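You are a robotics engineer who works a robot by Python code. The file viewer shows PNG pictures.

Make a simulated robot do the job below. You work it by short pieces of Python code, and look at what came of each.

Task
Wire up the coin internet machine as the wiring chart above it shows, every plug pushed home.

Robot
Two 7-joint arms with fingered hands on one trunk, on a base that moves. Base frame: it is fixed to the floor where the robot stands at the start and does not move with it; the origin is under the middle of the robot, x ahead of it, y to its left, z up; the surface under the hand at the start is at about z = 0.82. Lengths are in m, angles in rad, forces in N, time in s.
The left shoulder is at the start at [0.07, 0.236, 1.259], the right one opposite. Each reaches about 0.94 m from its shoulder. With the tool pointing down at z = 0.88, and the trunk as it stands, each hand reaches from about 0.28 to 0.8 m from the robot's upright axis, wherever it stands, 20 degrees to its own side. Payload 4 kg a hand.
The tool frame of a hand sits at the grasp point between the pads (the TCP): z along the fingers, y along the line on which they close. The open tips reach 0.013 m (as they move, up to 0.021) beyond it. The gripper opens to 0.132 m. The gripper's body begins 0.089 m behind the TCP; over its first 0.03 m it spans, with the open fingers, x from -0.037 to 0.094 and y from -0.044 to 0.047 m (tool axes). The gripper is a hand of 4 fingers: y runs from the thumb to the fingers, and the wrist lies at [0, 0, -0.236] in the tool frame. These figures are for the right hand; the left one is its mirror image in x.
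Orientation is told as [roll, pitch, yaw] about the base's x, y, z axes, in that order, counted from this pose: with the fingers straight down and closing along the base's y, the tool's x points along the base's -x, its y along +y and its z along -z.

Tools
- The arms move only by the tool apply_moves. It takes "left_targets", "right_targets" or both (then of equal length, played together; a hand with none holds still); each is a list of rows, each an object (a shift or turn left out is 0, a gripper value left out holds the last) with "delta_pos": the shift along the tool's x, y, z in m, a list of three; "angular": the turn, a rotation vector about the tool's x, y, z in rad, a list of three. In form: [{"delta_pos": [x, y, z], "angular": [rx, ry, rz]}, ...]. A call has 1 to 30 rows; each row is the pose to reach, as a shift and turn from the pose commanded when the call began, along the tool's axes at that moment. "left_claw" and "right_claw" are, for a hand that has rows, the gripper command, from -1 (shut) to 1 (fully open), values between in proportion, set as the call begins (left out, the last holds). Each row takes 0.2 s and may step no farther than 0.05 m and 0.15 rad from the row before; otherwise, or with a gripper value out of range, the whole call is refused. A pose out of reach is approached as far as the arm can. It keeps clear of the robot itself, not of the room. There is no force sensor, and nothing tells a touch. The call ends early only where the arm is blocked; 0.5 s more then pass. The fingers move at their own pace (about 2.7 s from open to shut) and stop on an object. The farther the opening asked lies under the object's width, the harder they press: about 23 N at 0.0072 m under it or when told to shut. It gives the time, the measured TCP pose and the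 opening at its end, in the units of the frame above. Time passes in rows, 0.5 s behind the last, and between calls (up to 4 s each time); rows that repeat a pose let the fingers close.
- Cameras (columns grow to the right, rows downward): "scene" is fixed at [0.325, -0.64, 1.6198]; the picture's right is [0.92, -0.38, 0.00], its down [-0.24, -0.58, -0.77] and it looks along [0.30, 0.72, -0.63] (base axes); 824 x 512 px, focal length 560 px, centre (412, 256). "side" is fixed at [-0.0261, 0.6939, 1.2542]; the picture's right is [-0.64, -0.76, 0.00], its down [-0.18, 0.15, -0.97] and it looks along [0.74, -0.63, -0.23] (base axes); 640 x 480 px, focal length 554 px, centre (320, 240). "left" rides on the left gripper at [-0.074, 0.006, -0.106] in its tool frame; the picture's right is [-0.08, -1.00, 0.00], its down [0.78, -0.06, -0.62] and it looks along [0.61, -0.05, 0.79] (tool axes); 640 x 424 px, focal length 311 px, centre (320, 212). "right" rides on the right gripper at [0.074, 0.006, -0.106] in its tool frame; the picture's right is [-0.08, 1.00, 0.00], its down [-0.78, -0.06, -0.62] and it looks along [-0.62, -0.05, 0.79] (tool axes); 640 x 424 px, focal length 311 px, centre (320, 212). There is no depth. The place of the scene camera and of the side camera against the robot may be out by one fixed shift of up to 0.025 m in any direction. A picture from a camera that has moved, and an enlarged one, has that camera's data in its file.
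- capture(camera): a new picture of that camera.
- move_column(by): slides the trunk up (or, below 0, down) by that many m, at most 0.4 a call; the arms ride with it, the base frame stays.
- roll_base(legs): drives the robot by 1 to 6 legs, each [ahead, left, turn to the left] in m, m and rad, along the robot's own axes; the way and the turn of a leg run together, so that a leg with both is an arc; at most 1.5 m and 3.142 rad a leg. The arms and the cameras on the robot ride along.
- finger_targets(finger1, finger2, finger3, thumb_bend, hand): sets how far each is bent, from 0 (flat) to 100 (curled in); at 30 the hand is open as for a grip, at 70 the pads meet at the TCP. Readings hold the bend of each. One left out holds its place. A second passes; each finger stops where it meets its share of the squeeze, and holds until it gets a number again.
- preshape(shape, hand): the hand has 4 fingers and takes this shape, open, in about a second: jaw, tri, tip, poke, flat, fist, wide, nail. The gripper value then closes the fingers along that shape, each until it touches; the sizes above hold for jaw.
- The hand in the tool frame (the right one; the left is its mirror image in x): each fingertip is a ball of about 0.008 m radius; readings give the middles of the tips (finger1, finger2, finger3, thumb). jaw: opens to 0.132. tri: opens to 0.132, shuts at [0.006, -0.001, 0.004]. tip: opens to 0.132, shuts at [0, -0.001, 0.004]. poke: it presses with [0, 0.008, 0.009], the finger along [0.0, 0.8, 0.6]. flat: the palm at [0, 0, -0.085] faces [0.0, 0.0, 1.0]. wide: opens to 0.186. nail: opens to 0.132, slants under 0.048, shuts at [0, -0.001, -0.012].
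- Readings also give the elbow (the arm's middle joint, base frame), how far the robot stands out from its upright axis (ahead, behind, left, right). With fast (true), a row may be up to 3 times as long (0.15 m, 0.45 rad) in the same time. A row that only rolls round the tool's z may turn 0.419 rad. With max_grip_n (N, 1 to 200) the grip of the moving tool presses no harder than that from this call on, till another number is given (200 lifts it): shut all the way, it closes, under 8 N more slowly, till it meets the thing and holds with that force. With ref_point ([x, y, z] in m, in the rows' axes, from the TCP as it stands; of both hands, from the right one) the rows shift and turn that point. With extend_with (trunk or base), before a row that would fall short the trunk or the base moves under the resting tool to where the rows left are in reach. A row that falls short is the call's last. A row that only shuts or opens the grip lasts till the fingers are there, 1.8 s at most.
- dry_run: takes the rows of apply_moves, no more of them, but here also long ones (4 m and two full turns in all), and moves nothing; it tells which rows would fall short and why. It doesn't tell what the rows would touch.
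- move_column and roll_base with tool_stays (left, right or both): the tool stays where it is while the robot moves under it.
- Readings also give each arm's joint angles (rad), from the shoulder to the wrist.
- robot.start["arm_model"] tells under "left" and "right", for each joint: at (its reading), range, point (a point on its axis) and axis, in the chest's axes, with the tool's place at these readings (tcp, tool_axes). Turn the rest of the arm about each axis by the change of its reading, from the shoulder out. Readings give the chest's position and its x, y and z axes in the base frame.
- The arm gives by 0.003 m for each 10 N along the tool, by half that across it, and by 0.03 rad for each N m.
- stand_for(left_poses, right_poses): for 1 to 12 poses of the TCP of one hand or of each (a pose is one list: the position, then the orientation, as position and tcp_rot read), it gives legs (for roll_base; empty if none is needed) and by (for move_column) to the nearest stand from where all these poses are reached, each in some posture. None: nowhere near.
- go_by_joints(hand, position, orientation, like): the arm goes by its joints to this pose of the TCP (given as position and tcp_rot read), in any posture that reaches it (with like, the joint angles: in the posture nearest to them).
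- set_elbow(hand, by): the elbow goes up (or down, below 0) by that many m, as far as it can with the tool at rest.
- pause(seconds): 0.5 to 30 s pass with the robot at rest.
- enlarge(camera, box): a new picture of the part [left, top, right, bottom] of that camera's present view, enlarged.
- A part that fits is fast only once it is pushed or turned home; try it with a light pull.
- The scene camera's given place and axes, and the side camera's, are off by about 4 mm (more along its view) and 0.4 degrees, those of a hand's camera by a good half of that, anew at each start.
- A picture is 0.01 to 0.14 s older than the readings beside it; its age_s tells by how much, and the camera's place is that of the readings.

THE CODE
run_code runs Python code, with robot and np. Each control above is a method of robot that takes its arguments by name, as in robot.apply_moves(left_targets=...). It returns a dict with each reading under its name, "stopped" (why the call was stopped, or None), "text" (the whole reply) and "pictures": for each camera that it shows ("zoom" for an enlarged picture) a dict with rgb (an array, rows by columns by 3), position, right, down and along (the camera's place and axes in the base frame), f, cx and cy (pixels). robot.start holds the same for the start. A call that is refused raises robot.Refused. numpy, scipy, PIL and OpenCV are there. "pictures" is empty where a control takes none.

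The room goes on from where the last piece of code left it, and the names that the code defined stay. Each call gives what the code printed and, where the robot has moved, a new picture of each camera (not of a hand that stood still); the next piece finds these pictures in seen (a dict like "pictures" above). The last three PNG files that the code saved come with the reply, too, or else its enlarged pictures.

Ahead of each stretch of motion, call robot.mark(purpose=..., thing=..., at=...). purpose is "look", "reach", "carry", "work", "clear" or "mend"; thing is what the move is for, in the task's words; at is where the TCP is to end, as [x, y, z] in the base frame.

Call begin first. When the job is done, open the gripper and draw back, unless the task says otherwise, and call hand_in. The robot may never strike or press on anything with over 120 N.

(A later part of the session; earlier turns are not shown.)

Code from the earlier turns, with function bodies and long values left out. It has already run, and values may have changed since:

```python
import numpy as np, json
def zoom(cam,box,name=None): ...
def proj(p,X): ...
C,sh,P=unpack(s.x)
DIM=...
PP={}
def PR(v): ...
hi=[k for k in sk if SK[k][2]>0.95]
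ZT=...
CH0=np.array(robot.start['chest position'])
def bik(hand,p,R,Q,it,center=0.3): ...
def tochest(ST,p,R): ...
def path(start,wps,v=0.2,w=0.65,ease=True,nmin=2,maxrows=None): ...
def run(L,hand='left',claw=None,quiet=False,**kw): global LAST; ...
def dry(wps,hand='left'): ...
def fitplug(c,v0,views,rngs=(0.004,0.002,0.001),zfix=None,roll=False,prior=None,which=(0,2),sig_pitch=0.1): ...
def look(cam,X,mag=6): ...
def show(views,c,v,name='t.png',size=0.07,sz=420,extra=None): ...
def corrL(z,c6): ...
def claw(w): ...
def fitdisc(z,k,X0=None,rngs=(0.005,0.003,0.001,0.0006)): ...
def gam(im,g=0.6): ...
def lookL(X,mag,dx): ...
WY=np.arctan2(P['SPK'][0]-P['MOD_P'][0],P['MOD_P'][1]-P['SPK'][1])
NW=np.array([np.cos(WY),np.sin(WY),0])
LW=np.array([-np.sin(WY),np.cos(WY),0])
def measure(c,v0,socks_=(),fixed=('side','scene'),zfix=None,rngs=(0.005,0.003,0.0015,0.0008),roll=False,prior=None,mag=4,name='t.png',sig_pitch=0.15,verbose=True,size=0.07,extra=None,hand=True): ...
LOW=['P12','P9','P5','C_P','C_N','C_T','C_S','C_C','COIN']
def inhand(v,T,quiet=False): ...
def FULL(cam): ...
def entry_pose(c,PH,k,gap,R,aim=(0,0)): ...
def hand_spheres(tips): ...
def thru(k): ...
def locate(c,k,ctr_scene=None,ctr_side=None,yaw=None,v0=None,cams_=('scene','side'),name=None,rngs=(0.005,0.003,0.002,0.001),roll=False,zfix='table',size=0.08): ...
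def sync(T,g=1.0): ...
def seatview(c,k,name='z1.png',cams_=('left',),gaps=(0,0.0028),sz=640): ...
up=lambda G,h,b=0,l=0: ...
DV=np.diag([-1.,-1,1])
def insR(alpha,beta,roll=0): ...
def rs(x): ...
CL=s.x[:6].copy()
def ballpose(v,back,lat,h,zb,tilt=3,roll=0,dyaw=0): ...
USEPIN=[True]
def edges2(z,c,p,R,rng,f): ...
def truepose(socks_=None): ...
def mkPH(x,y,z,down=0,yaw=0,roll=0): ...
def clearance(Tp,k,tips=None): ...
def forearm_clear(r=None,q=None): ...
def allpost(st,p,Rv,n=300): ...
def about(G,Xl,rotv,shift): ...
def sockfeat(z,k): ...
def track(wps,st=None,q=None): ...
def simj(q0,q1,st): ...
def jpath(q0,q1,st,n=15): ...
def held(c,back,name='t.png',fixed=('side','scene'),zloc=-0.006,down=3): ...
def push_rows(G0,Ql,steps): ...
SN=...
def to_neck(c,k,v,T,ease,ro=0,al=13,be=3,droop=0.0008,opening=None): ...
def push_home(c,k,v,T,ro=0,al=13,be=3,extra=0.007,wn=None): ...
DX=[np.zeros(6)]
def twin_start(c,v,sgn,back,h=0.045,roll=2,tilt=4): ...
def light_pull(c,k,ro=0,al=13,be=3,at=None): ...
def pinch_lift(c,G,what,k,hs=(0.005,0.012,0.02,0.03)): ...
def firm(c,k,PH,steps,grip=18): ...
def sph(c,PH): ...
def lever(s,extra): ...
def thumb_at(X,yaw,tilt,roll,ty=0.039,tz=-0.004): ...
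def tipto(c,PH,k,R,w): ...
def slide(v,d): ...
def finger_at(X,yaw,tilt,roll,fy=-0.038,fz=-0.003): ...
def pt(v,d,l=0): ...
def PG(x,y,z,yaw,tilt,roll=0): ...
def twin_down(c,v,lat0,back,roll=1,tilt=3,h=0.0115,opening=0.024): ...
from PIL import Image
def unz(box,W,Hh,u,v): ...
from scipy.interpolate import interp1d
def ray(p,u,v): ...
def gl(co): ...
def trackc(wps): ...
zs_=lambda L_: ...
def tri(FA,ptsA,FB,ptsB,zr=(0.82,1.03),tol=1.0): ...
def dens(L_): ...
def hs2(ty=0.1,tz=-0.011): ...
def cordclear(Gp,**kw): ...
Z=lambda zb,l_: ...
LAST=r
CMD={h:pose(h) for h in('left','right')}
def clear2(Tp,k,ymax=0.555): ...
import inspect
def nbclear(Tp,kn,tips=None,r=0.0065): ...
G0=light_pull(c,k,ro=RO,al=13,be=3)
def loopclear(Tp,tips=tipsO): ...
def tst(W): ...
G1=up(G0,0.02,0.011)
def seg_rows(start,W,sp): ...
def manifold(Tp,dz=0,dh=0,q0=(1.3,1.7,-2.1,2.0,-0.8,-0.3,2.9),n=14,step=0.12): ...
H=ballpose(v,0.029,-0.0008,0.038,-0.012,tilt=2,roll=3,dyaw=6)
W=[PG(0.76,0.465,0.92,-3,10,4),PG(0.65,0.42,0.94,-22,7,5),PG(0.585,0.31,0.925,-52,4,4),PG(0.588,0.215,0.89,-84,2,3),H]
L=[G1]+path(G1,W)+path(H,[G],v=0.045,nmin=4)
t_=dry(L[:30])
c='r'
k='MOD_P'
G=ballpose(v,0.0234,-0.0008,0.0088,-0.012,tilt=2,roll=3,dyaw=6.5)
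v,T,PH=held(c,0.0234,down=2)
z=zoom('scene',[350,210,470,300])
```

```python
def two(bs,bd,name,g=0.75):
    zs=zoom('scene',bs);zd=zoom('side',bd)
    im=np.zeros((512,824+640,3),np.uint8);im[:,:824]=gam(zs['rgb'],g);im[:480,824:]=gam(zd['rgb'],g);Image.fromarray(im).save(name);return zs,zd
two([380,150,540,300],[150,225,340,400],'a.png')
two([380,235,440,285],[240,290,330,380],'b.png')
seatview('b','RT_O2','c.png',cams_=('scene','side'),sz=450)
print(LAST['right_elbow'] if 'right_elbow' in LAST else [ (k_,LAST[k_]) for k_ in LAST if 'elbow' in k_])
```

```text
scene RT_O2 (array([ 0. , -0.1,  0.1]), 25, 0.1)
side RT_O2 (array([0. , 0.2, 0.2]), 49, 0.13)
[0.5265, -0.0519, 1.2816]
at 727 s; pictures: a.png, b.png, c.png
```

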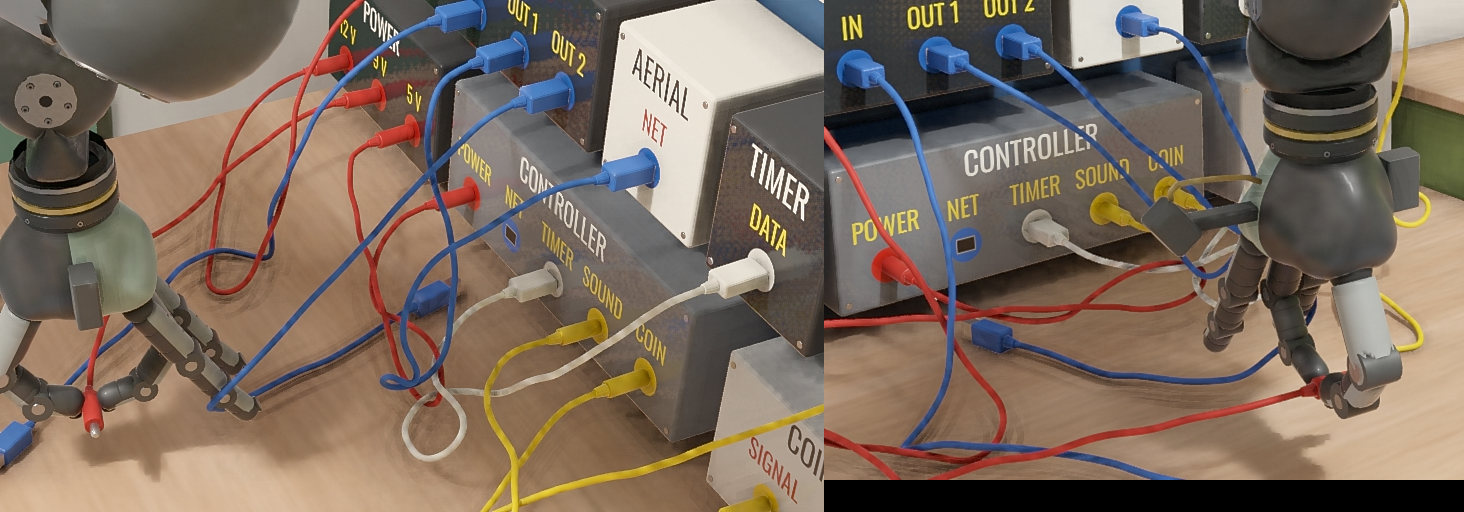

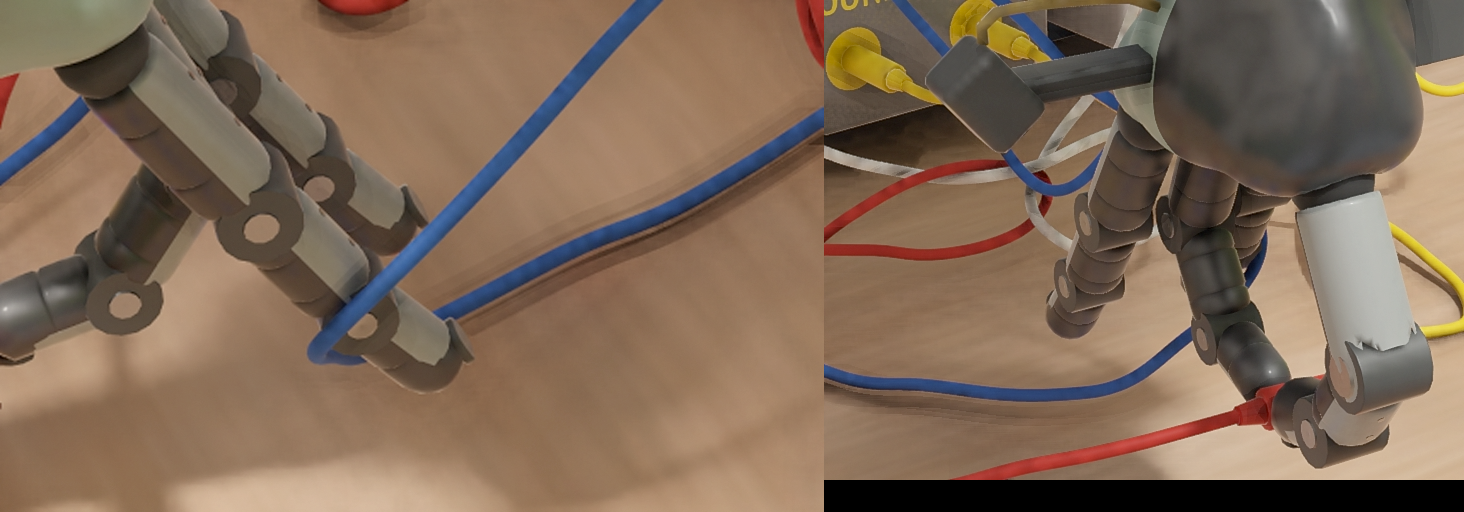

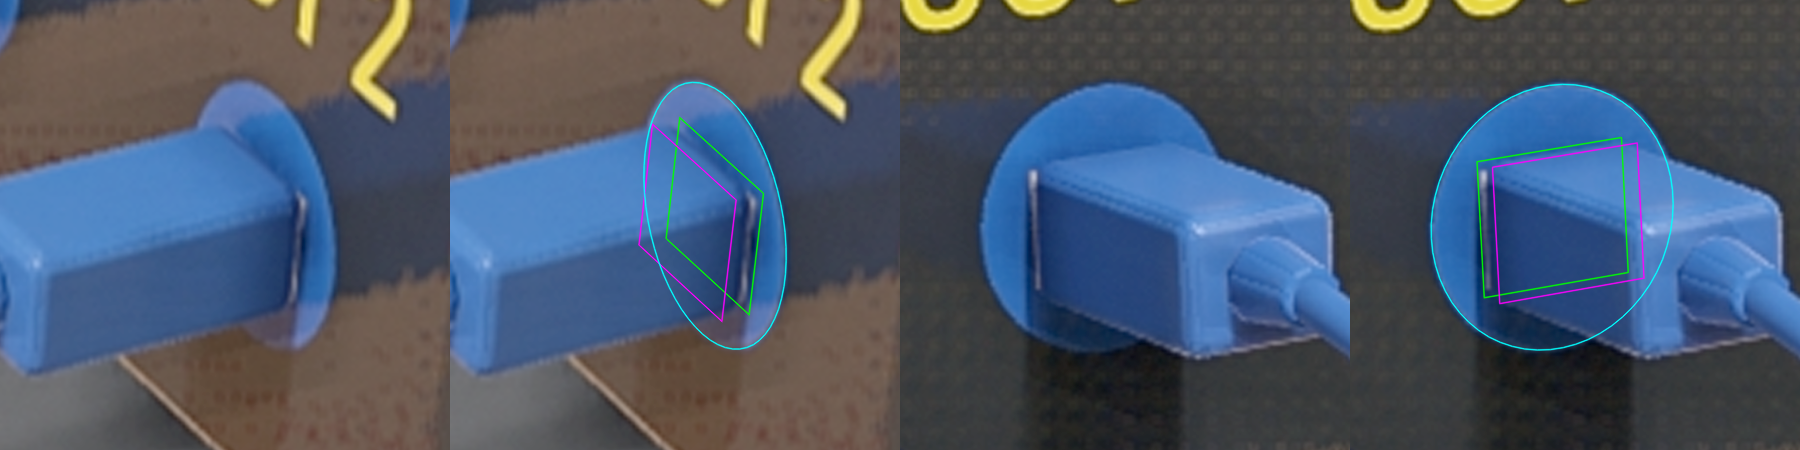

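```python
ims=[seatview('b',k_,None,cams_=('scene','side'),sz=400) for k_ in ('RT_IN','RT_O1','RT_O2','AER')]
Image.fromarray(np.vstack(ims)).save('a.png')
USEPIN[0]=False
a=locate('b','B3x',ctr_side=unz([150,225,340,400],640,480,990-824,335),yaw=35,roll=True)
USEPIN[0]=True
Image.fromarray(a).save('b.png')
BS=[425,165,515,285];BD=[90,290,290,380]
two(BS,BD,'c.png')
```

```text
scene RT_IN (array([-0. , -0.5,  0.3]), 31, 0.12)
side RT_IN (array([0. , 0.2, 0.3]), 52, 0.12)
scene RT_O1 (array([ 0. , -0.1,  0.5]), 21, 0.11)
side RT_O1 (array([0. , 0.2, 0.1]), 51, 0.13)
scene RT_O2 (array([-0. , -0.1,  0.1]), 25, 0.1)
side RT_O2 (array([-0. ,  0.2,  0.2]), 52, 0.13)
scene AER (array([-0. , -0.1,  0.1]), 49, 0.07)
side AER (array([-0. ,  0. ,  0.1]), 54, 0.05)
B3x [0.8324 0.2719 0.8271] [15.3  0.  -9.8] [(40, 0.07), (54, 0.06)]
at 727 s; pictures: a.png, b.png, c.png
```

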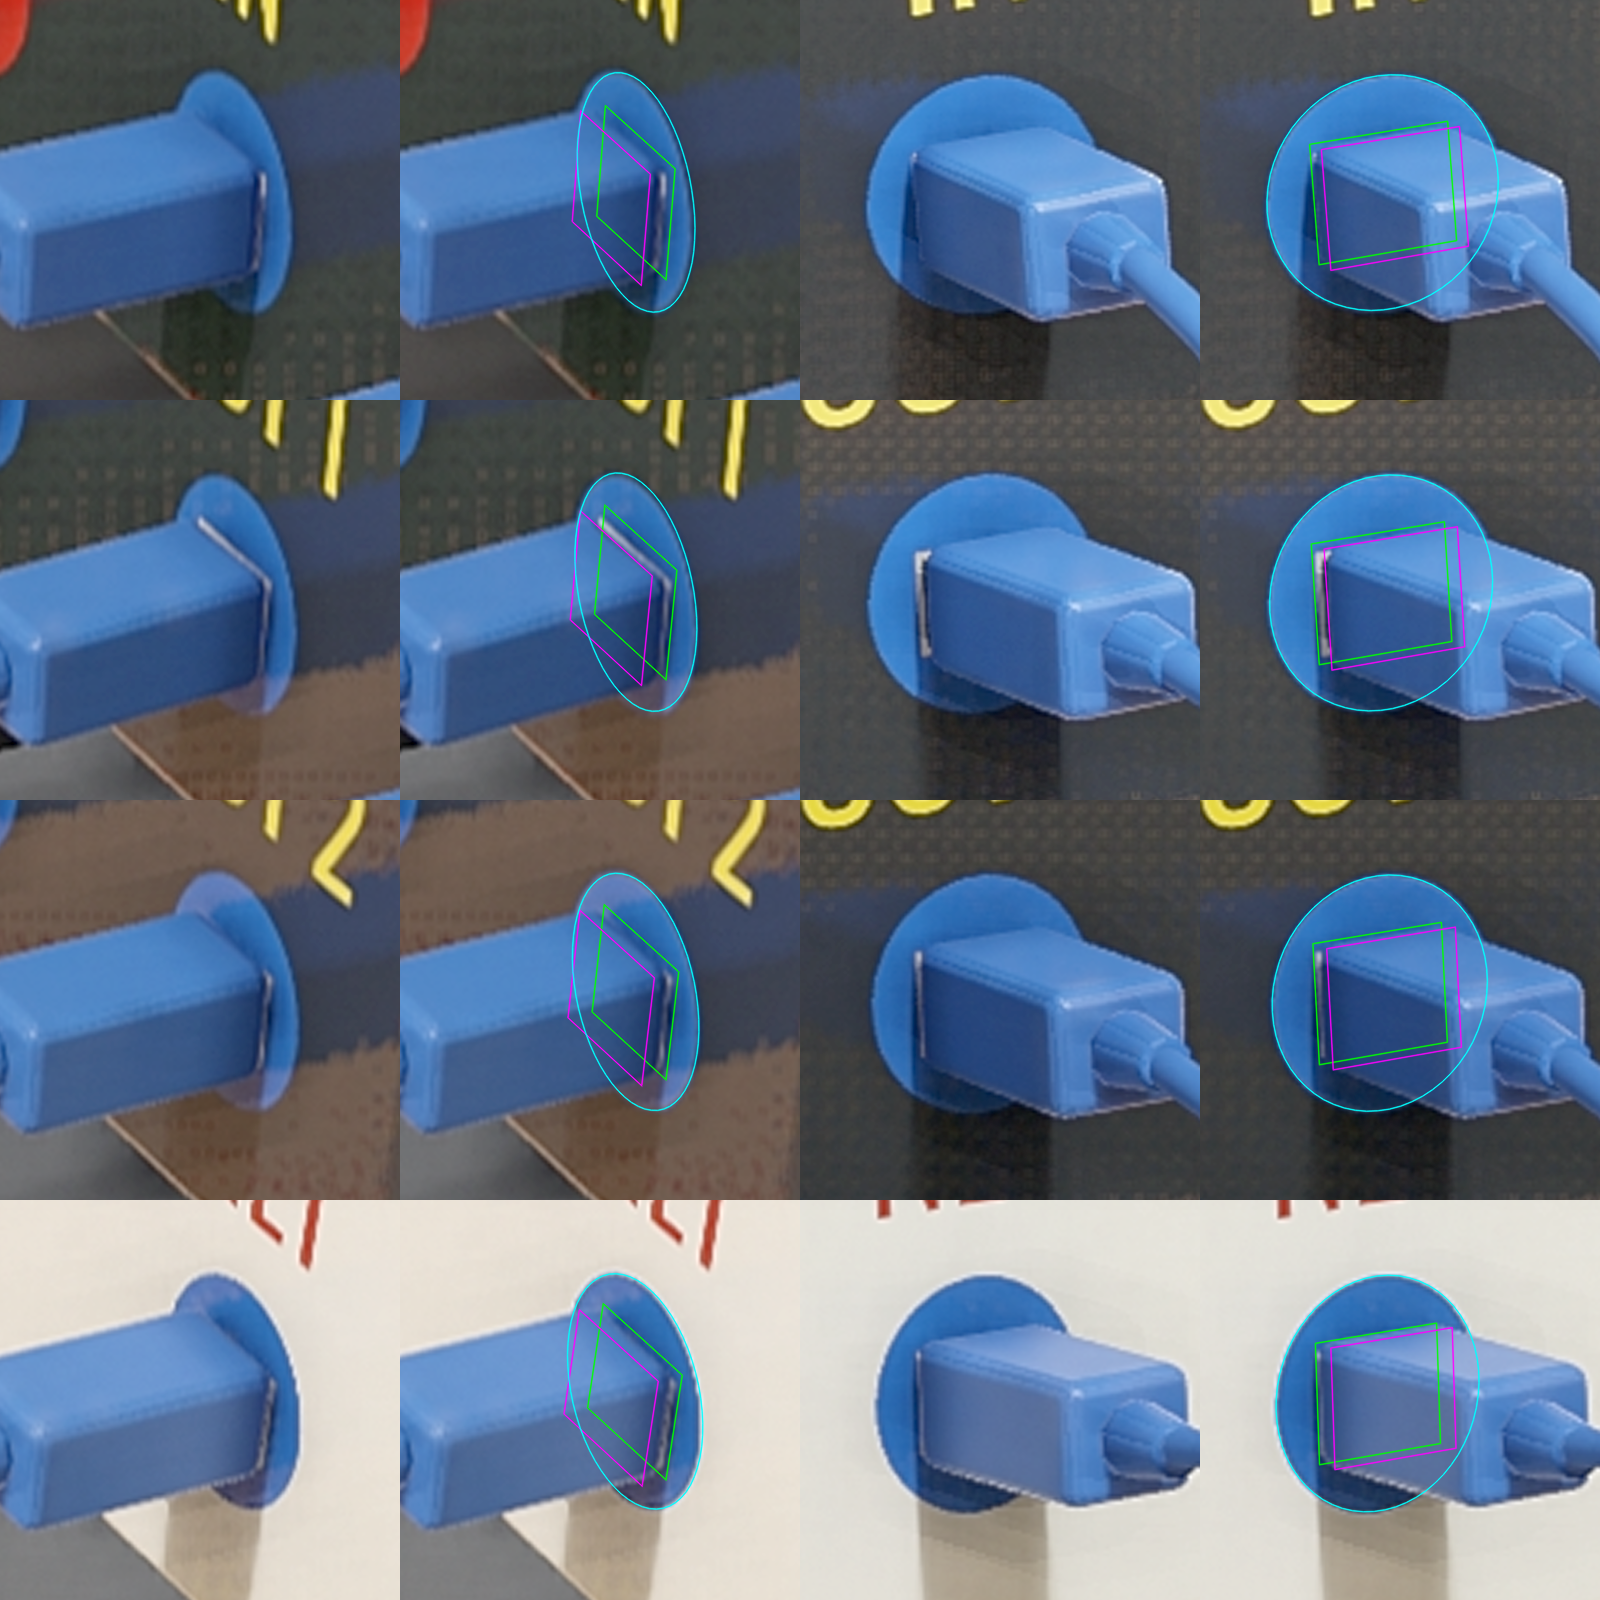

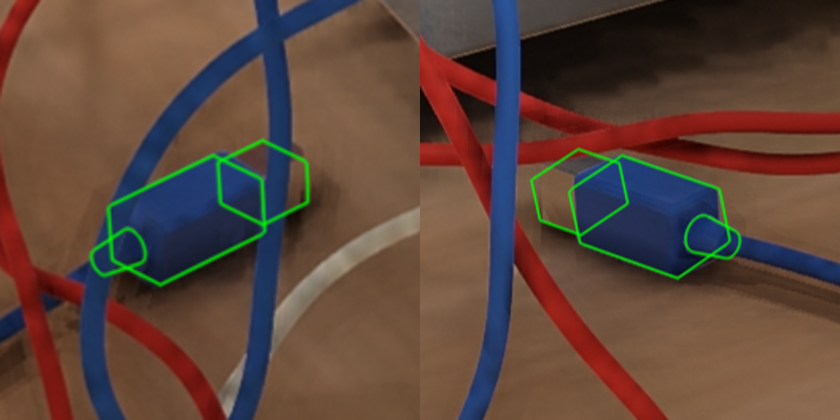

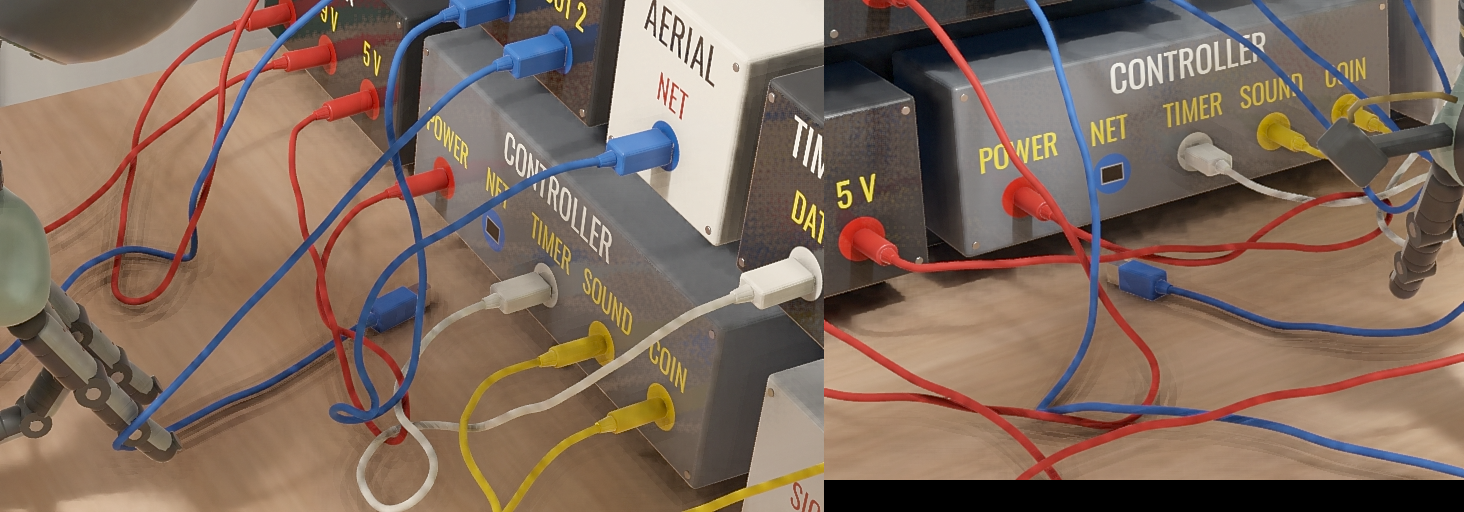

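```python
COL={'P12':'r','P9':'r','P5':'r','C_P':'r','RT_P':'r','MOD_P':'r','RT_IN':'b','RT_O1':'b','RT_O2':'b','AER':'b','C_N':'b','MOD_N':'b','C_T':'w','TIM':'w','C_S':'y','C_C':'y','SPK':'y','COIN':'y'}
def gapfit(k,cams_=('scene','side'),sz=330,quiet=False):
    c=COL[k];vs=[]
    for cam in cams_:
        z=look(cam,P[k]-NW*0.012,6);f=fitdisc(z,k)
        if f is not None and len(f[2])>15 and np.linalg.norm(f[0]-P[k])<0.0012: z=dict(z);z['position']=z['position']+P[k]-f[0]
        vs.append(z)
    v0=np.r_[P[k]-NW*0.0008,WY,np.radians(-2),0];th_=thru(k)
    v,info=fitplug(c,v0,vs,rngs=(0.002,0.0012,0.0008,0.0006),roll=c in'bw',prior=lambda p,R:np.array(th_(p,R,None))*0.6,which=(0,2),sig_pitch=0.15)
    p,R=PR(v)
    if not quiet: print('%-6s gap %.2f  off (l,u) %.2f %.2f nose-up %.1f left %.1f roll %.1f'%(k,-((p-P[k])@NW)*1e3,(p-P[k])@LW*1e3,(p-P[k])[2]*1e3,-np.degrees(v[4]),np.degrees(v[3]-WY),np.degrees(v[5])),info)
    return v,show(vs,c,v,None,size=0.055,sz=sz)
ims=[gapfit(k_)[1] for k_ in ('RT_IN','RT_O1','RT_O2','AER','C_T','TIM')]
Image.fromarray(np.vstack([np.hstack(ims[0:2]),np.hstack(ims[2:4]),np.hstack(ims[4:6])])).save('a.png')
ims=[gapfit(k_)[1] for k_ in ('P12','P9','P5','C_P','RT_P','C_S')]
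Image.fromarray(np.vstack([np.hstack(ims[0:2]),np.hstack(ims[2:4]),np.hstack(ims[4:6])])).save('b.png')
```

```text
RT_IN  gap 1.90  off (l,u) -0.68 -0.32 nose-up -0.8 left -1.5 roll -3.3 [(32, 0.19), (27, 0.18)]
RT_O1  gap 2.49  off (l,u) -0.77 0.68 nose-up 2.3 left 4.1 roll 1.4 [(45, 0.41), (25, 0.18)]
RT_O2  gap 1.57  off (l,u) -0.46 0.66 nose-up 1.5 left 0.1 roll 1.1 [(50, 0.21), (25, 0.22)]
AER    gap 0.74  off (l,u) 0.35 0.04 nose-up -0.7 left 0.2 roll 1.0 [(47, 0.13), (28, 0.12)]
C_T    gap 2.17  off (l,u) 0.27 -0.05 nose-up 2.2 left 0.7 roll -4.2 [(21, 0.09), (18, 0.06)]
TIM    gap 2.20  off (l,u) 0.24 0.30 nose-up 0.1 left 2.1 roll -10.5 [(24, 0.12), (6, 0.07)]
P12    gap 0.60  off (l,u) -0.05 -0.00 nose-up 0.4 left 0.3 roll -0.0 [(34, 0.12), (20, 0.1)]
P9     gap 0.44  off (l,u) -0.01 0.60 nose-up -2.0 left 0.3 roll 0.0 [(40, 0.25), (18, 0.13)]
P5     gap 1.70  off (l,u) -0.11 0.35 nose-up 0.8 left 4.0 roll -0.0 [(40, 0.19), (22, 0.15)]
C_P    gap 0.12  off (l,u) -0.08 0.20 nose-up 0.7 left 0.4 roll -0.0 [(32, 0.11), (13, 0.09)]
RT_P   gap 0.19  off (l,u) 0.18 0.34 nose-up 1.0 left 0.8 roll 0.0 [(36, 0.17), (16, 0.12)]
C_S    gap -0.52  off (l,u) 0.43 0.33 nose-up 0.2 left 0.4 roll 0.0 [(40, 0.12), (25, 0.17)]
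at 727 s; pictures: a.png, b.png
```

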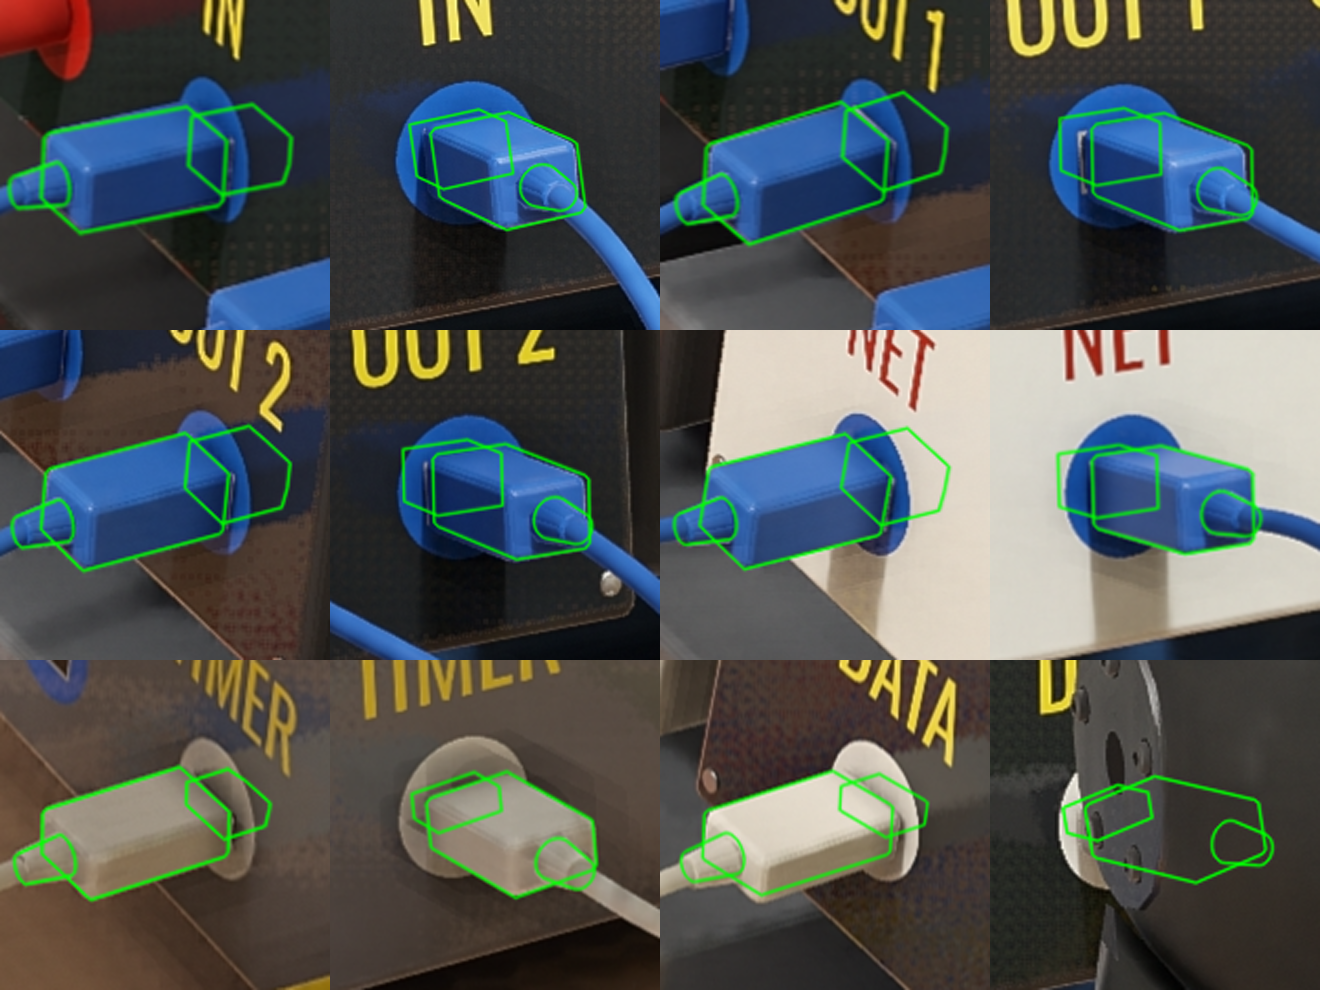

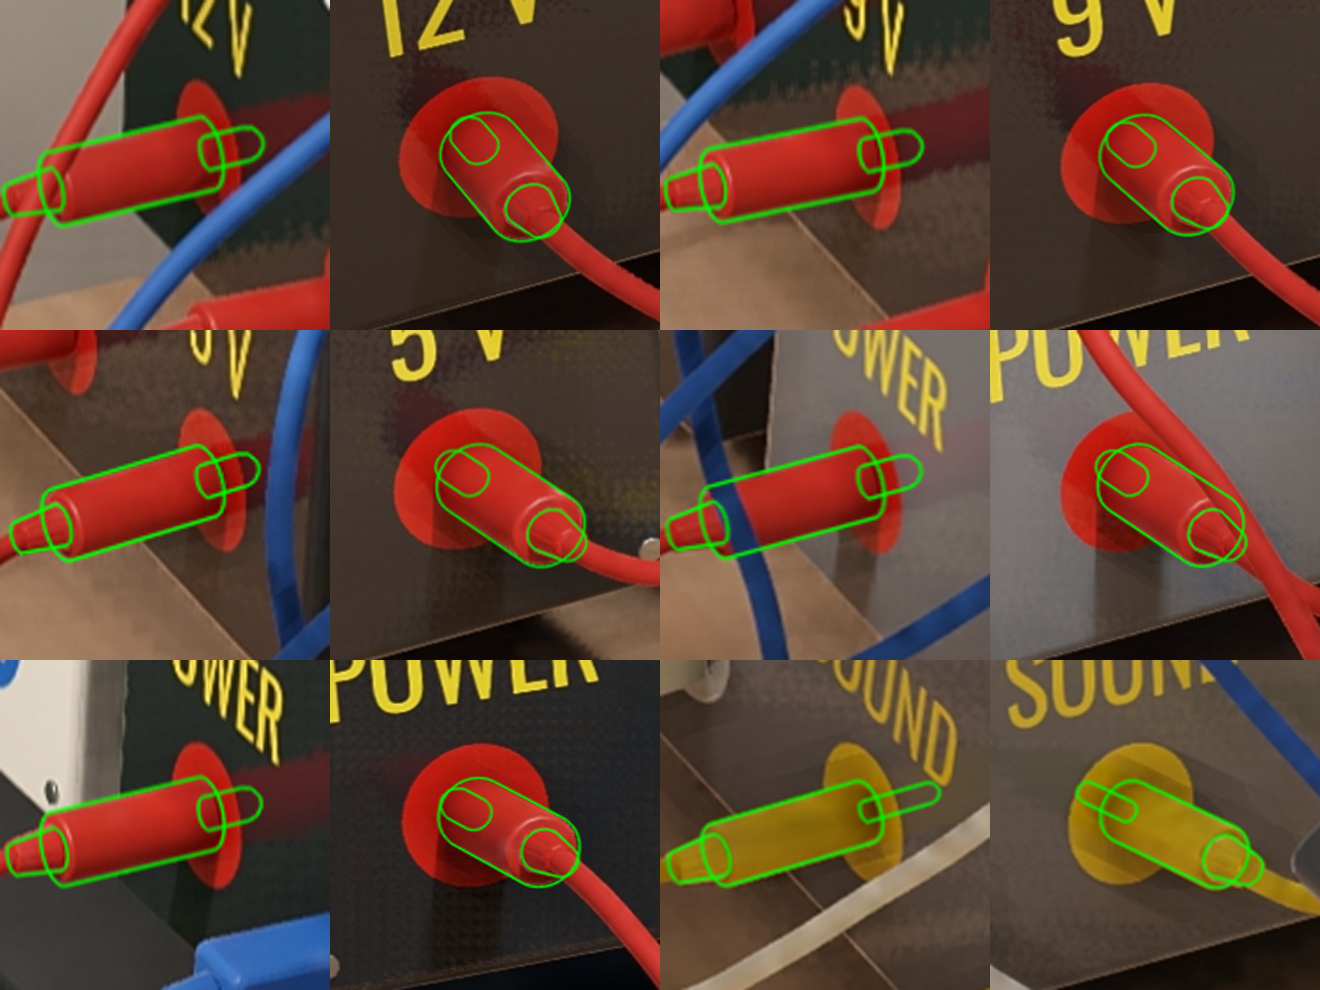

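```python
fs=FULL('scene');fd=FULL('side')
def tri2(A,B,BS,BD,tol=1.2,zr=(0.82,1.03)):
    B_=np.array([unz(BD,640,480,x-824,y) for x,y in B],float);B_=interp1d(np.arange(len(B_)),B_,axis=0)(np.linspace(0,len(B_)-1,1500));out=[]
    for a_ in A:
        o_,d_=ray(fs,*unz(BS,824,512,*a_));ts=np.linspace(0.05,1.5,1450);X_=o_+np.outer(ts,d_);X_=X_[(X_[:,2]>zr[0])&(X_[:,2]<zr[1])&(X_[:,0]<0.87)]
        e_=np.linalg.norm(proj(fd,X_)[:,None]-B_[None],axis=2).min(1)
        out.append([np.round(X_[i],3).tolist() for i in range(1,len(X_)-1) if e_[i]<=e_[i-1] and e_[i]<=e_[i+1] and e_[i]<tol]);print(a_,out[-1])
    return out
print('P5 strand')
tri2([(315,115),(297,128),(293,160),(298,200),(307,240),(320,275),(330,320),(345,380),(365,420),(395,440)],[(895,262),(920,268),(980,266),(1040,260),(1100,257),(1150,251),(1200,247),(1260,246),(1320,247),(1365,240),(1388,222),(1385,205)],BS,BD)
print('C_P strand')
tri2([(385,190),(355,208),(333,240),(321,280),(328,320),(360,338),(390,358),(405,395),(404,430)],[(1055,218),(1085,237),(1130,253),(1180,262),(1220,256),(1250,238),(1280,212),(1320,196),(1360,195),(1383,205)],BS,BD)
print('RT_IN strand')
tri2([(320,10),(280,50),(250,95),(225,145),(200,190),(193,230),(194,255),(160,250),(120,252),(80,270)],[(1030,0),(1052,30),(1070,90),(1086,150),(1095,220),(1095,280),(1088,345),(1062,380),(1042,408),(1100,410),(1160,411),(1230,420),(1320,437)],BS,BD)
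print('RT_P strand')
tri2([(250,5),(232,40),(222,90),(216,150),(207,200),(190,245),(165,285),(140,302),(118,290),(120,250),(130,170)],[(915,0),(950,35),(985,90),(1010,155),(1045,200),(1075,245),(1105,300),(1140,345),(1157,375),(1150,405),(1120,424),(1070,420),(1000,405),(900,398)],BS,BD)
print('white')
tri2([(485,302),(455,315),(430,340),(412,370),(400,392),(415,425),(432,460),(425,500),(395,510),(365,490),(365,450),(400,428)],[(1235,175),(1265,193),(1310,201),(1350,202),(1390,198),(1420,190)],BS,BD)
print('cord of the fallen plug')
tri2([(355,335),(300,368),(240,395),(185,425)],[(1175,290),(1220,305),(1270,322),(1330,329),(1390,332),(1430,326),(1463,305)],BS,BD)
```

```text
P5 strand
(315, 115) [[0.833, 0.399, 0.873]]
(297, 128) [[0.819, 0.393, 0.871]]
(293, 160) [[0.804, 0.366, 0.869]]
(298, 200) [[0.791, 0.331, 0.867]]
(307, 240) [[0.782, 0.299, 0.864]]
(320, 275) [[0.776, 0.27, 0.861]]
(330, 320) [[0.767, 0.237, 0.857]]
(345, 380) [[0.757, 0.198, 0.849]]
(365, 420) [[0.746, 0.153, 0.86], [0.755, 0.169, 0.844]]
(395, 440) [[0.758, 0.144, 0.85], [0.765, 0.155, 0.839]]
C_P strand
(385, 190) []
(355, 208) [[0.815, 0.309, 0.87]]
(333, 240) [[0.796, 0.295, 0.863]]
(321, 280) [[0.778, 0.273, 0.855]]
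(328, 320) [[0.754, 0.216, 0.875], [0.758, 0.223, 0.869], [0.764, 0.234, 0.86]]
(360, 338) [[0.766, 0.201, 0.871], [0.777, 0.222, 0.852]]
(390, 358) [[0.774, 0.183, 0.868]]
(405, 395) [[0.77, 0.158, 0.865]]
(404, 430) [[0.763, 0.143, 0.856]]
RT_IN strand
(320, 10) [[0.795, 0.322, 0.99]]
(280, 50) [[0.774, 0.325, 0.97]]
(250, 95) [[0.759, 0.327, 0.945]]
(225, 145) [[0.746, 0.329, 0.916]]
(200, 190) [[0.734, 0.334, 0.887]]
(193, 230) [[0.732, 0.34, 0.857]]
(194, 255) [[0.737, 0.35, 0.832]]
(160, 250) [[0.724, 0.368, 0.827]]
(120, 252) [[0.699, 0.368, 0.833]]
(80, 270) [[0.67, 0.352, 0.839]]
RT_P strand
(250, 5) [[0.776, 0.368, 0.974]]
(232, 40) [[0.765, 0.366, 0.956]]
(222, 90) [[0.756, 0.357, 0.931]]
(216, 150) [[0.747, 0.344, 0.903]]
(207, 200) [[0.738, 0.335, 0.878], [0.771, 0.411, 0.823]]
(190, 245) [[0.725, 0.328, 0.857]]
(165, 285) [[0.708, 0.322, 0.839]]
(140, 302) [[0.695, 0.327, 0.827]]
(118, 290) [[0.684, 0.332, 0.835], [0.69, 0.349, 0.822]]
(120, 250) [[0.687, 0.335, 0.859], [0.702, 0.374, 0.829]]
(130, 170) [[0.7, 0.353, 0.897], [0.728, 0.426, 0.845]]
white
(485, 302) []
(455, 315) [[0.82, 0.201, 0.87]]
(430, 340) [[0.802, 0.193, 0.865]]
(412, 370) [[0.784, 0.177, 0.862]]
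(400, 392) [[0.77, 0.164, 0.862]]
(415, 425) [[0.767, 0.141, 0.859]]
(432, 460) [[0.764, 0.115, 0.857]]
(425, 500) []
(395, 510) []
(365, 490) []
(365, 450) []
(400, 428) [[0.757, 0.137, 0.863]]
cord of the fallen plug
(355, 335) [[0.792, 0.257, 0.826]]
(300, 368) [[0.753, 0.244, 0.824]]
(240, 395) [[0.713, 0.231, 0.828]]
(185, 425) [[0.674, 0.212, 0.834]]
at 727 s; pictures: none, as the robot has not moved
```

```python
T=truepose()
zs=zoom('scene',[325,195,420,285]);zd=zoom('side',[270,270,365,390]);zr=robot.capture(camera='right')['pictures']['right']
Image.fromarray(gam(zs['rgb'],0.6)).resize((1236,768),Image.BICUBIC).save('a.png')
zd2=zoom('side',[290,330,350,385]);Image.fromarray(gam(zd2['rgb'],0.55)).resize((1280,960),Image.BICUBIC).save('b.png')
Image.fromarray(gam(zr['rgb'],0.6)).resize((1280,848),Image.BICUBIC).save('c.png')
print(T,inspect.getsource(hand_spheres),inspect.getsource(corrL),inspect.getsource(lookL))
```

```text
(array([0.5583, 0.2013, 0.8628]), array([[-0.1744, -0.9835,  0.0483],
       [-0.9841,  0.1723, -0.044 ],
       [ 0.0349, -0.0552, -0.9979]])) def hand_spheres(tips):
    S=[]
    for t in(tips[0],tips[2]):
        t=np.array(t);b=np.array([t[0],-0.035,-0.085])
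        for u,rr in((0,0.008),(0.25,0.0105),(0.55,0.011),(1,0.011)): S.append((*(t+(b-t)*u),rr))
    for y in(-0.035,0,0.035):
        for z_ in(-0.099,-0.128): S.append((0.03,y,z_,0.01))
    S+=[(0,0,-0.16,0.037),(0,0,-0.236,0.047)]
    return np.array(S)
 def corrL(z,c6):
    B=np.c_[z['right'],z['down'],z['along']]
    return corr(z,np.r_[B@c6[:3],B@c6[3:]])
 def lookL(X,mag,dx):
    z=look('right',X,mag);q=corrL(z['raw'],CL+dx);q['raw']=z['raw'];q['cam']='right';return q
at 727 s; pictures: a.png, b.png, c.png
```

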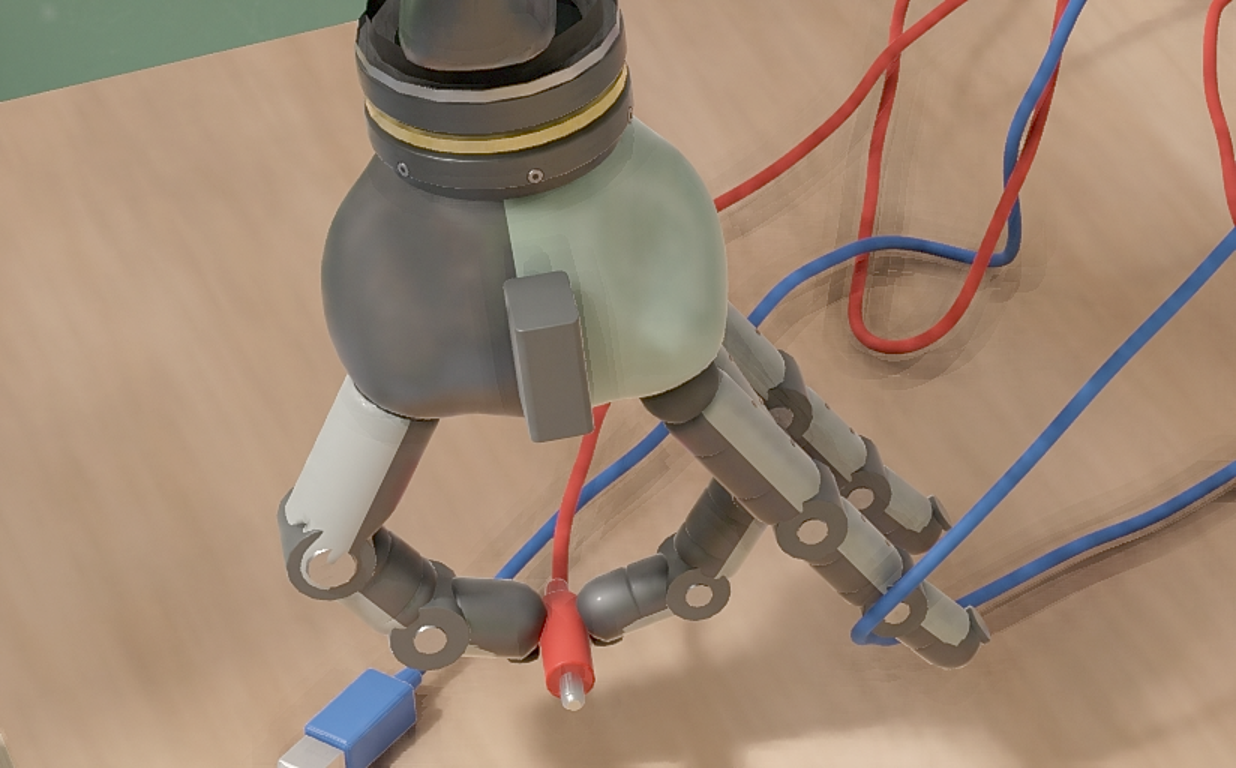

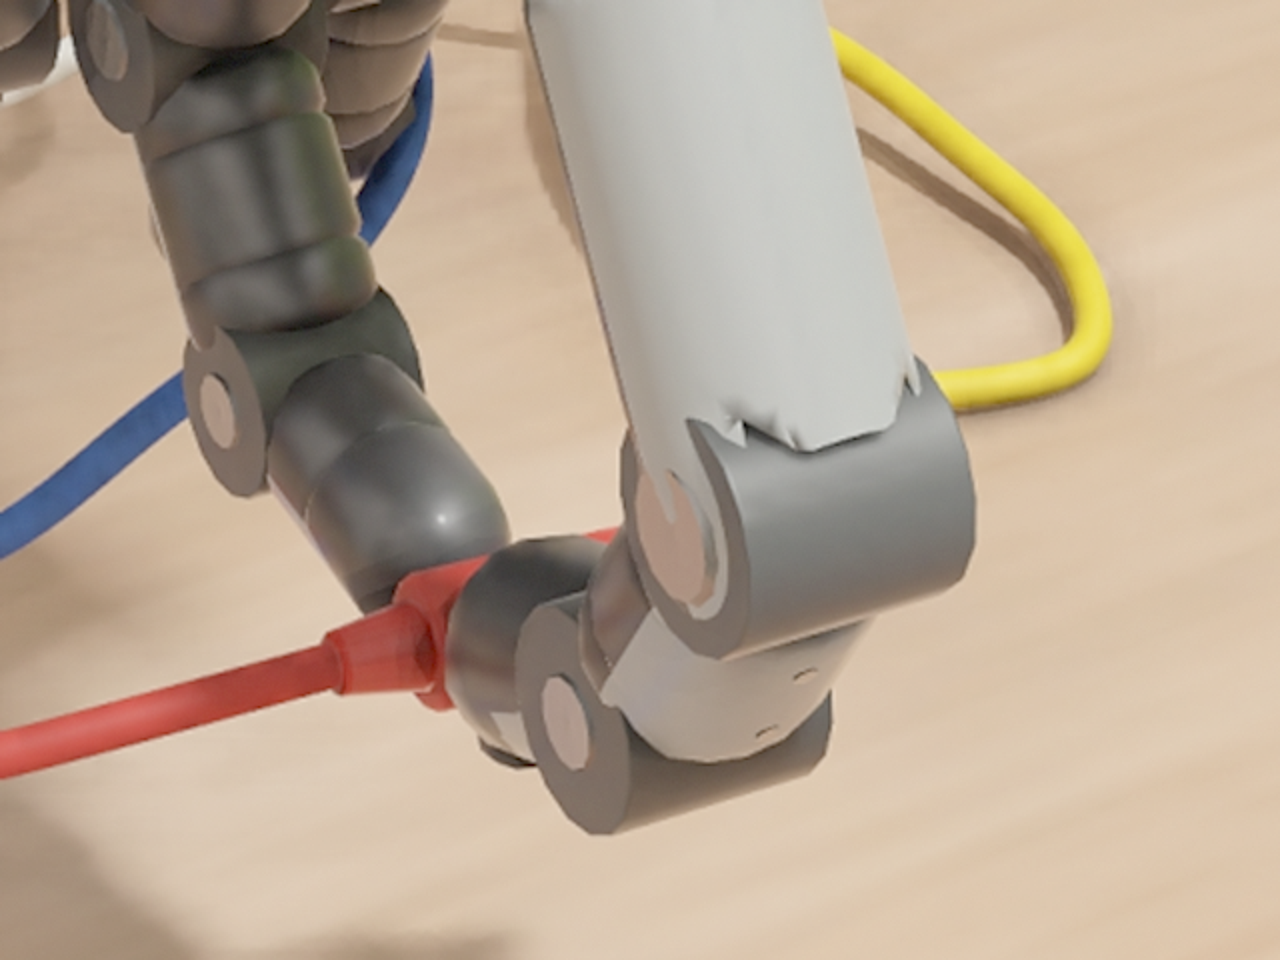

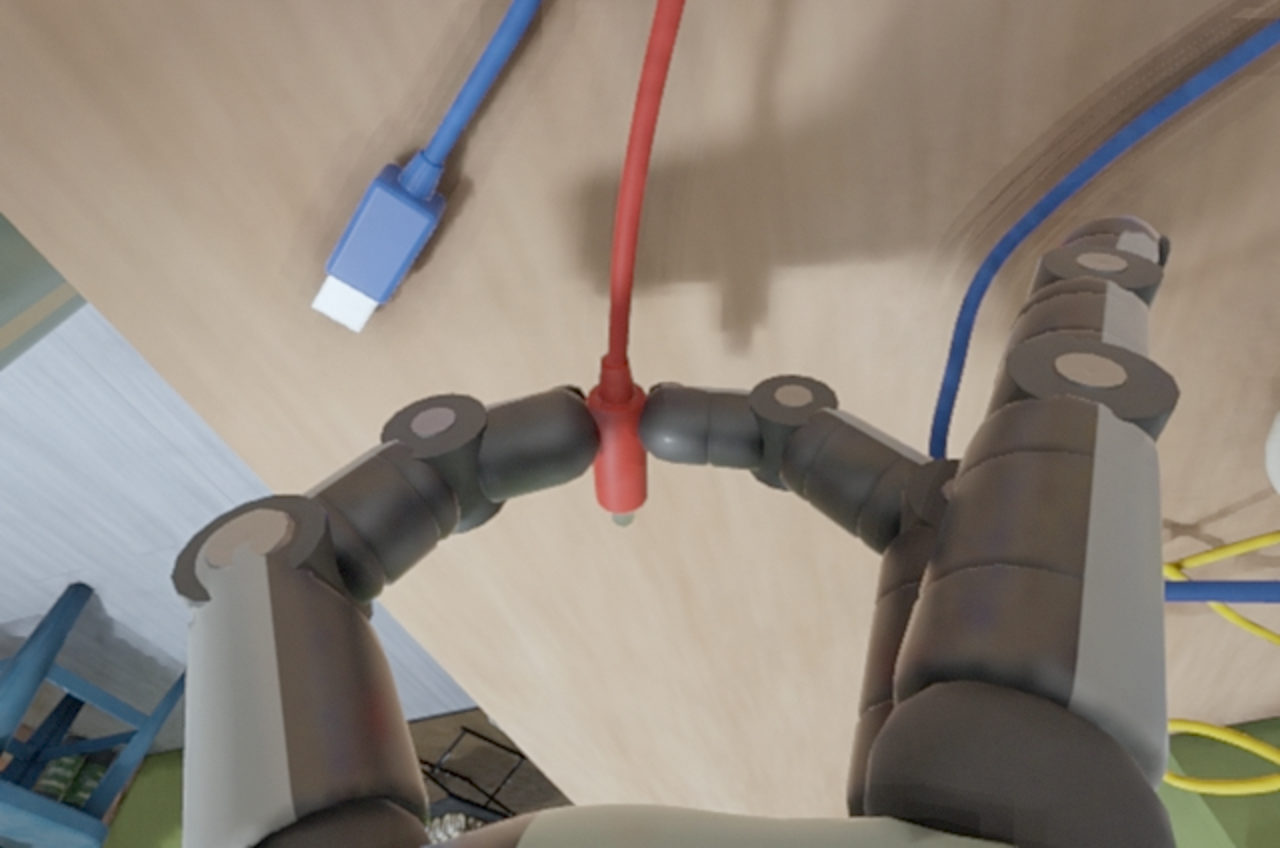

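```python
fr=corrL(zr,CL+DX[0])
def tri1(obs):
    A_=np.zeros((3,3));b_=np.zeros(3)
    for F_,q_ in obs:
        o_,d_=ray(F_,*q_);d_=d_/np.linalg.norm(d_);M_=np.eye(3)-np.outer(d_,d_);A_+=M_;b_+=M_@o_
    X_=np.linalg.solve(A_,b_);return X_,[float(np.round(np.linalg.norm(proj(F_,X_)-np.array(q_)),2)) for F_,q_ in obs]
loc=lambda X_:np.round(T[1].T@(X_-T[0])*1e3,1)
bd=[290,330,350,385]
for nm,h_,s_ in (('thumb DIP',(433,423),(566,723)),('thumb PIP',(245,537),(675,535)),('f2 DIP',(793,396),(217,410))):
    X_,e_=tri1([(fr,(h_[0]/2,h_[1]/2)),(fd,unz(bd,1280,960,*s_))]);print(nm,loc(X_),e_)
bs=[325,195,420,285]
def onplane(q_,xloc):
    o_,d_=ray(fs,*unz(bs,1236,768,*q_));n_=T[1][:,0];t_=(xloc-(o_-T[0])@n_)/(d_@n_);return loc(o_+d_*t_)
print('front discs',onplane((430,640),0.0115),onplane((332,567),0.0125),onplane((700,594),0.0095),onplane((812,530),0.034),onplane((898,612),0.0325))
for xl in (0.036,0.040,0.044): print(xl,'block',onplane((518,332),xl),onplane((578,322),xl),onplane((533,441),xl),onplane((593,433),xl))
```

```text
thumb DIP [ -9.7  34.8 -18.4] [0.23, 0.04]
thumb PIP [-11.2  54.8 -45.7] [1.5, 0.29]
f2 DIP [ -8.5 -29.9 -15.9] [0.48, 0.09]
front discs [ 11.5  34.4 -18.3] [ 12.5  54.1 -45.6] [  9.5 -31.1 -15.7] [ 34.  -56.5 -47.5] [ 32.5 -75.2 -17.6]
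0.036 block [  36.     4.5 -118.3] [  36.    -9.  -118.2] [ 36.    4.8 -88.2] [ 36.   -8.9 -87.5]
0.04 block [  40.     4.8 -121.1] [  40.    -8.7 -120.9] [ 40.    5.  -91.1] [ 40.   -8.6 -90.3]
0.044 block [  44.     5.  -123.8] [  44.    -8.4 -123.7] [ 44.    5.2 -94. ] [ 44.   -8.3 -93.2]
at 727 s; pictures: none, as the robot has not moved
```

```python
c='r';k='MOD_P';RO=3
Gc=CMD['right'];print(Gc[0])
PRE=entry_pose(c,PH,k,0.010,insR(4,4,RO))
U=[PG(0.566,0.209,0.878,-97,2,3),PG(0.570,0.222,0.905,-88,2,3)]
W=[PG(0.575,0.32,0.94,-60,2,5),PG(0.61,0.44,0.975,-28,3,7),PG(0.71,0.51,0.995,-3,4,6),up(PRE,0,0.03),PRE]
print(dry(U+W)[:400]);print(trackc(U+W));print(PRE[0],clear2(PRE,k))
```

```text
[0.5618 0.2011 0.8629]
every row is in reach
right fingertips at the last pose, as now bent (base frame): [[0.793, 0.602, 1.003], [0.822, 0.525, 1.011], [0.838, 0.606, 1.007], [0.824, 0.5, 1.011]]
(array([ 1.7 ,  0.65, -2.06,  1.04, -1.18,  0.26,  1.14]), 'margin', np.float64(-0.51), 'shelf', 0.103, 0.103)
[0.824  0.5175 1.0001] (17.5, 7)
at 727 s; pictures: scene, side
```

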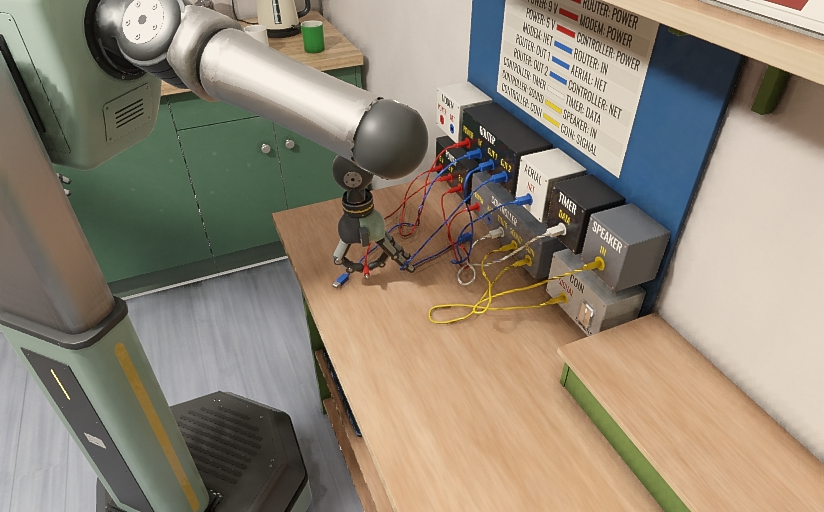

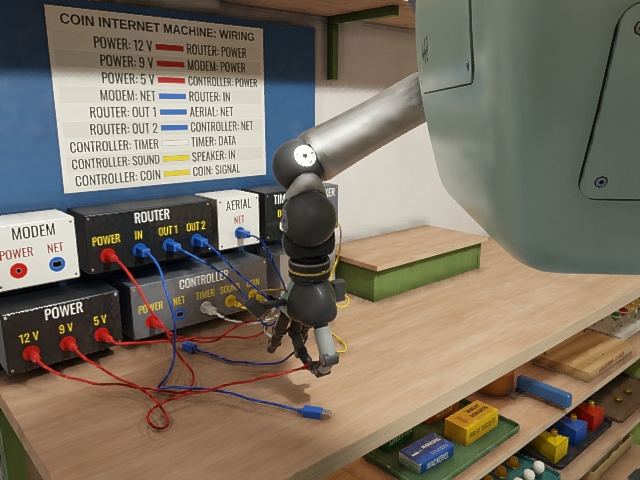

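```python
def trackq(wps,center=0.0,every=2,start=None,q0=None,dz=0):
    st=np.array([[*LAST['robot x, y, heading'],LAST['chest position'][2]-CH0[2]+dz]]);Q=np.array([LAST['right_joint angles'] if q0 is None else q0],float)
    L=path(CMD['right'] if start is None else start,wps)
    for i,(p_,R_) in enumerate(L):
        Q,m=bik('right',*tochest(st,p_,R_@DV),Q,6,center=center)
        if i%every==0 or i==len(L)-1: print(i,np.round(p_,3),np.round(Q[0],2),round(m[0],2),round(forearm_clear(q=Q[0])[1],3))
    return Q[0]
U=[PG(0.567,0.208,0.878,-94,1,3),PG(0.572,0.218,0.903,-84,0,4)]
W=[PG(0.585,0.31,0.925,-55,0,6),PG(0.63,0.43,0.95,-25,2,8),PG(0.72,0.505,0.985,-3,4,7),up(PRE,0,0.03),PRE]
trackq(U+W);print(dry(U+W)[:300])
```

```text
0 [0.564 0.204 0.87 ] [-0.64  1.37  0.05  2.21 -1.19 -0.53  2.97] 0.03 0.26
2 [0.572 0.217 0.902] [-0.8   1.38  0.31  2.28 -1.24 -0.49  2.8 ] 0.2 0.252
4 [0.577 0.254 0.915] [-0.8   1.74  0.15  2.31 -0.94 -0.4   2.72] 0.21 0.159
6 [0.584 0.307 0.924] [-0.98  1.99  0.31  2.28 -0.81 -0.34  2.64] 0.17 0.117
8 [0.6   0.365 0.935] [-1.05  2.17  0.42  2.21 -0.77 -0.25  2.51] 0.1 0.102
10 [0.626 0.424 0.948] [-1.08  2.31  0.49  2.07 -0.73 -0.13  2.31] 0.08 0.1
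12 [0.675 0.48  0.97 ] [-1.08  2.43  0.53  1.86 -0.71  0.06  2.05] 0.07 0.104
14 [0.742 0.51  0.991] [-1.1   2.54  0.5   1.58 -0.69  0.29  1.75] 0.03 0.095
16 [0.81  0.517 1.   ] [-1.15  2.57  0.49  1.26 -0.72  0.5   1.52] -0.64 0.073
17 [0.824 0.517 1.   ] [-1.15  2.57  0.49  1.19 -0.72  0.53  1.49] -0.94 0.065
every row is in reach
right fingertips at the last pose, as now bent (base frame): [[0.793, 0.602, 1.003], [0.822, 0.525, 1.011], [0.838, 0.606, 1.007], [0.824, 0.5, 1.011]]
at 727 s; pictures: scene, side
```

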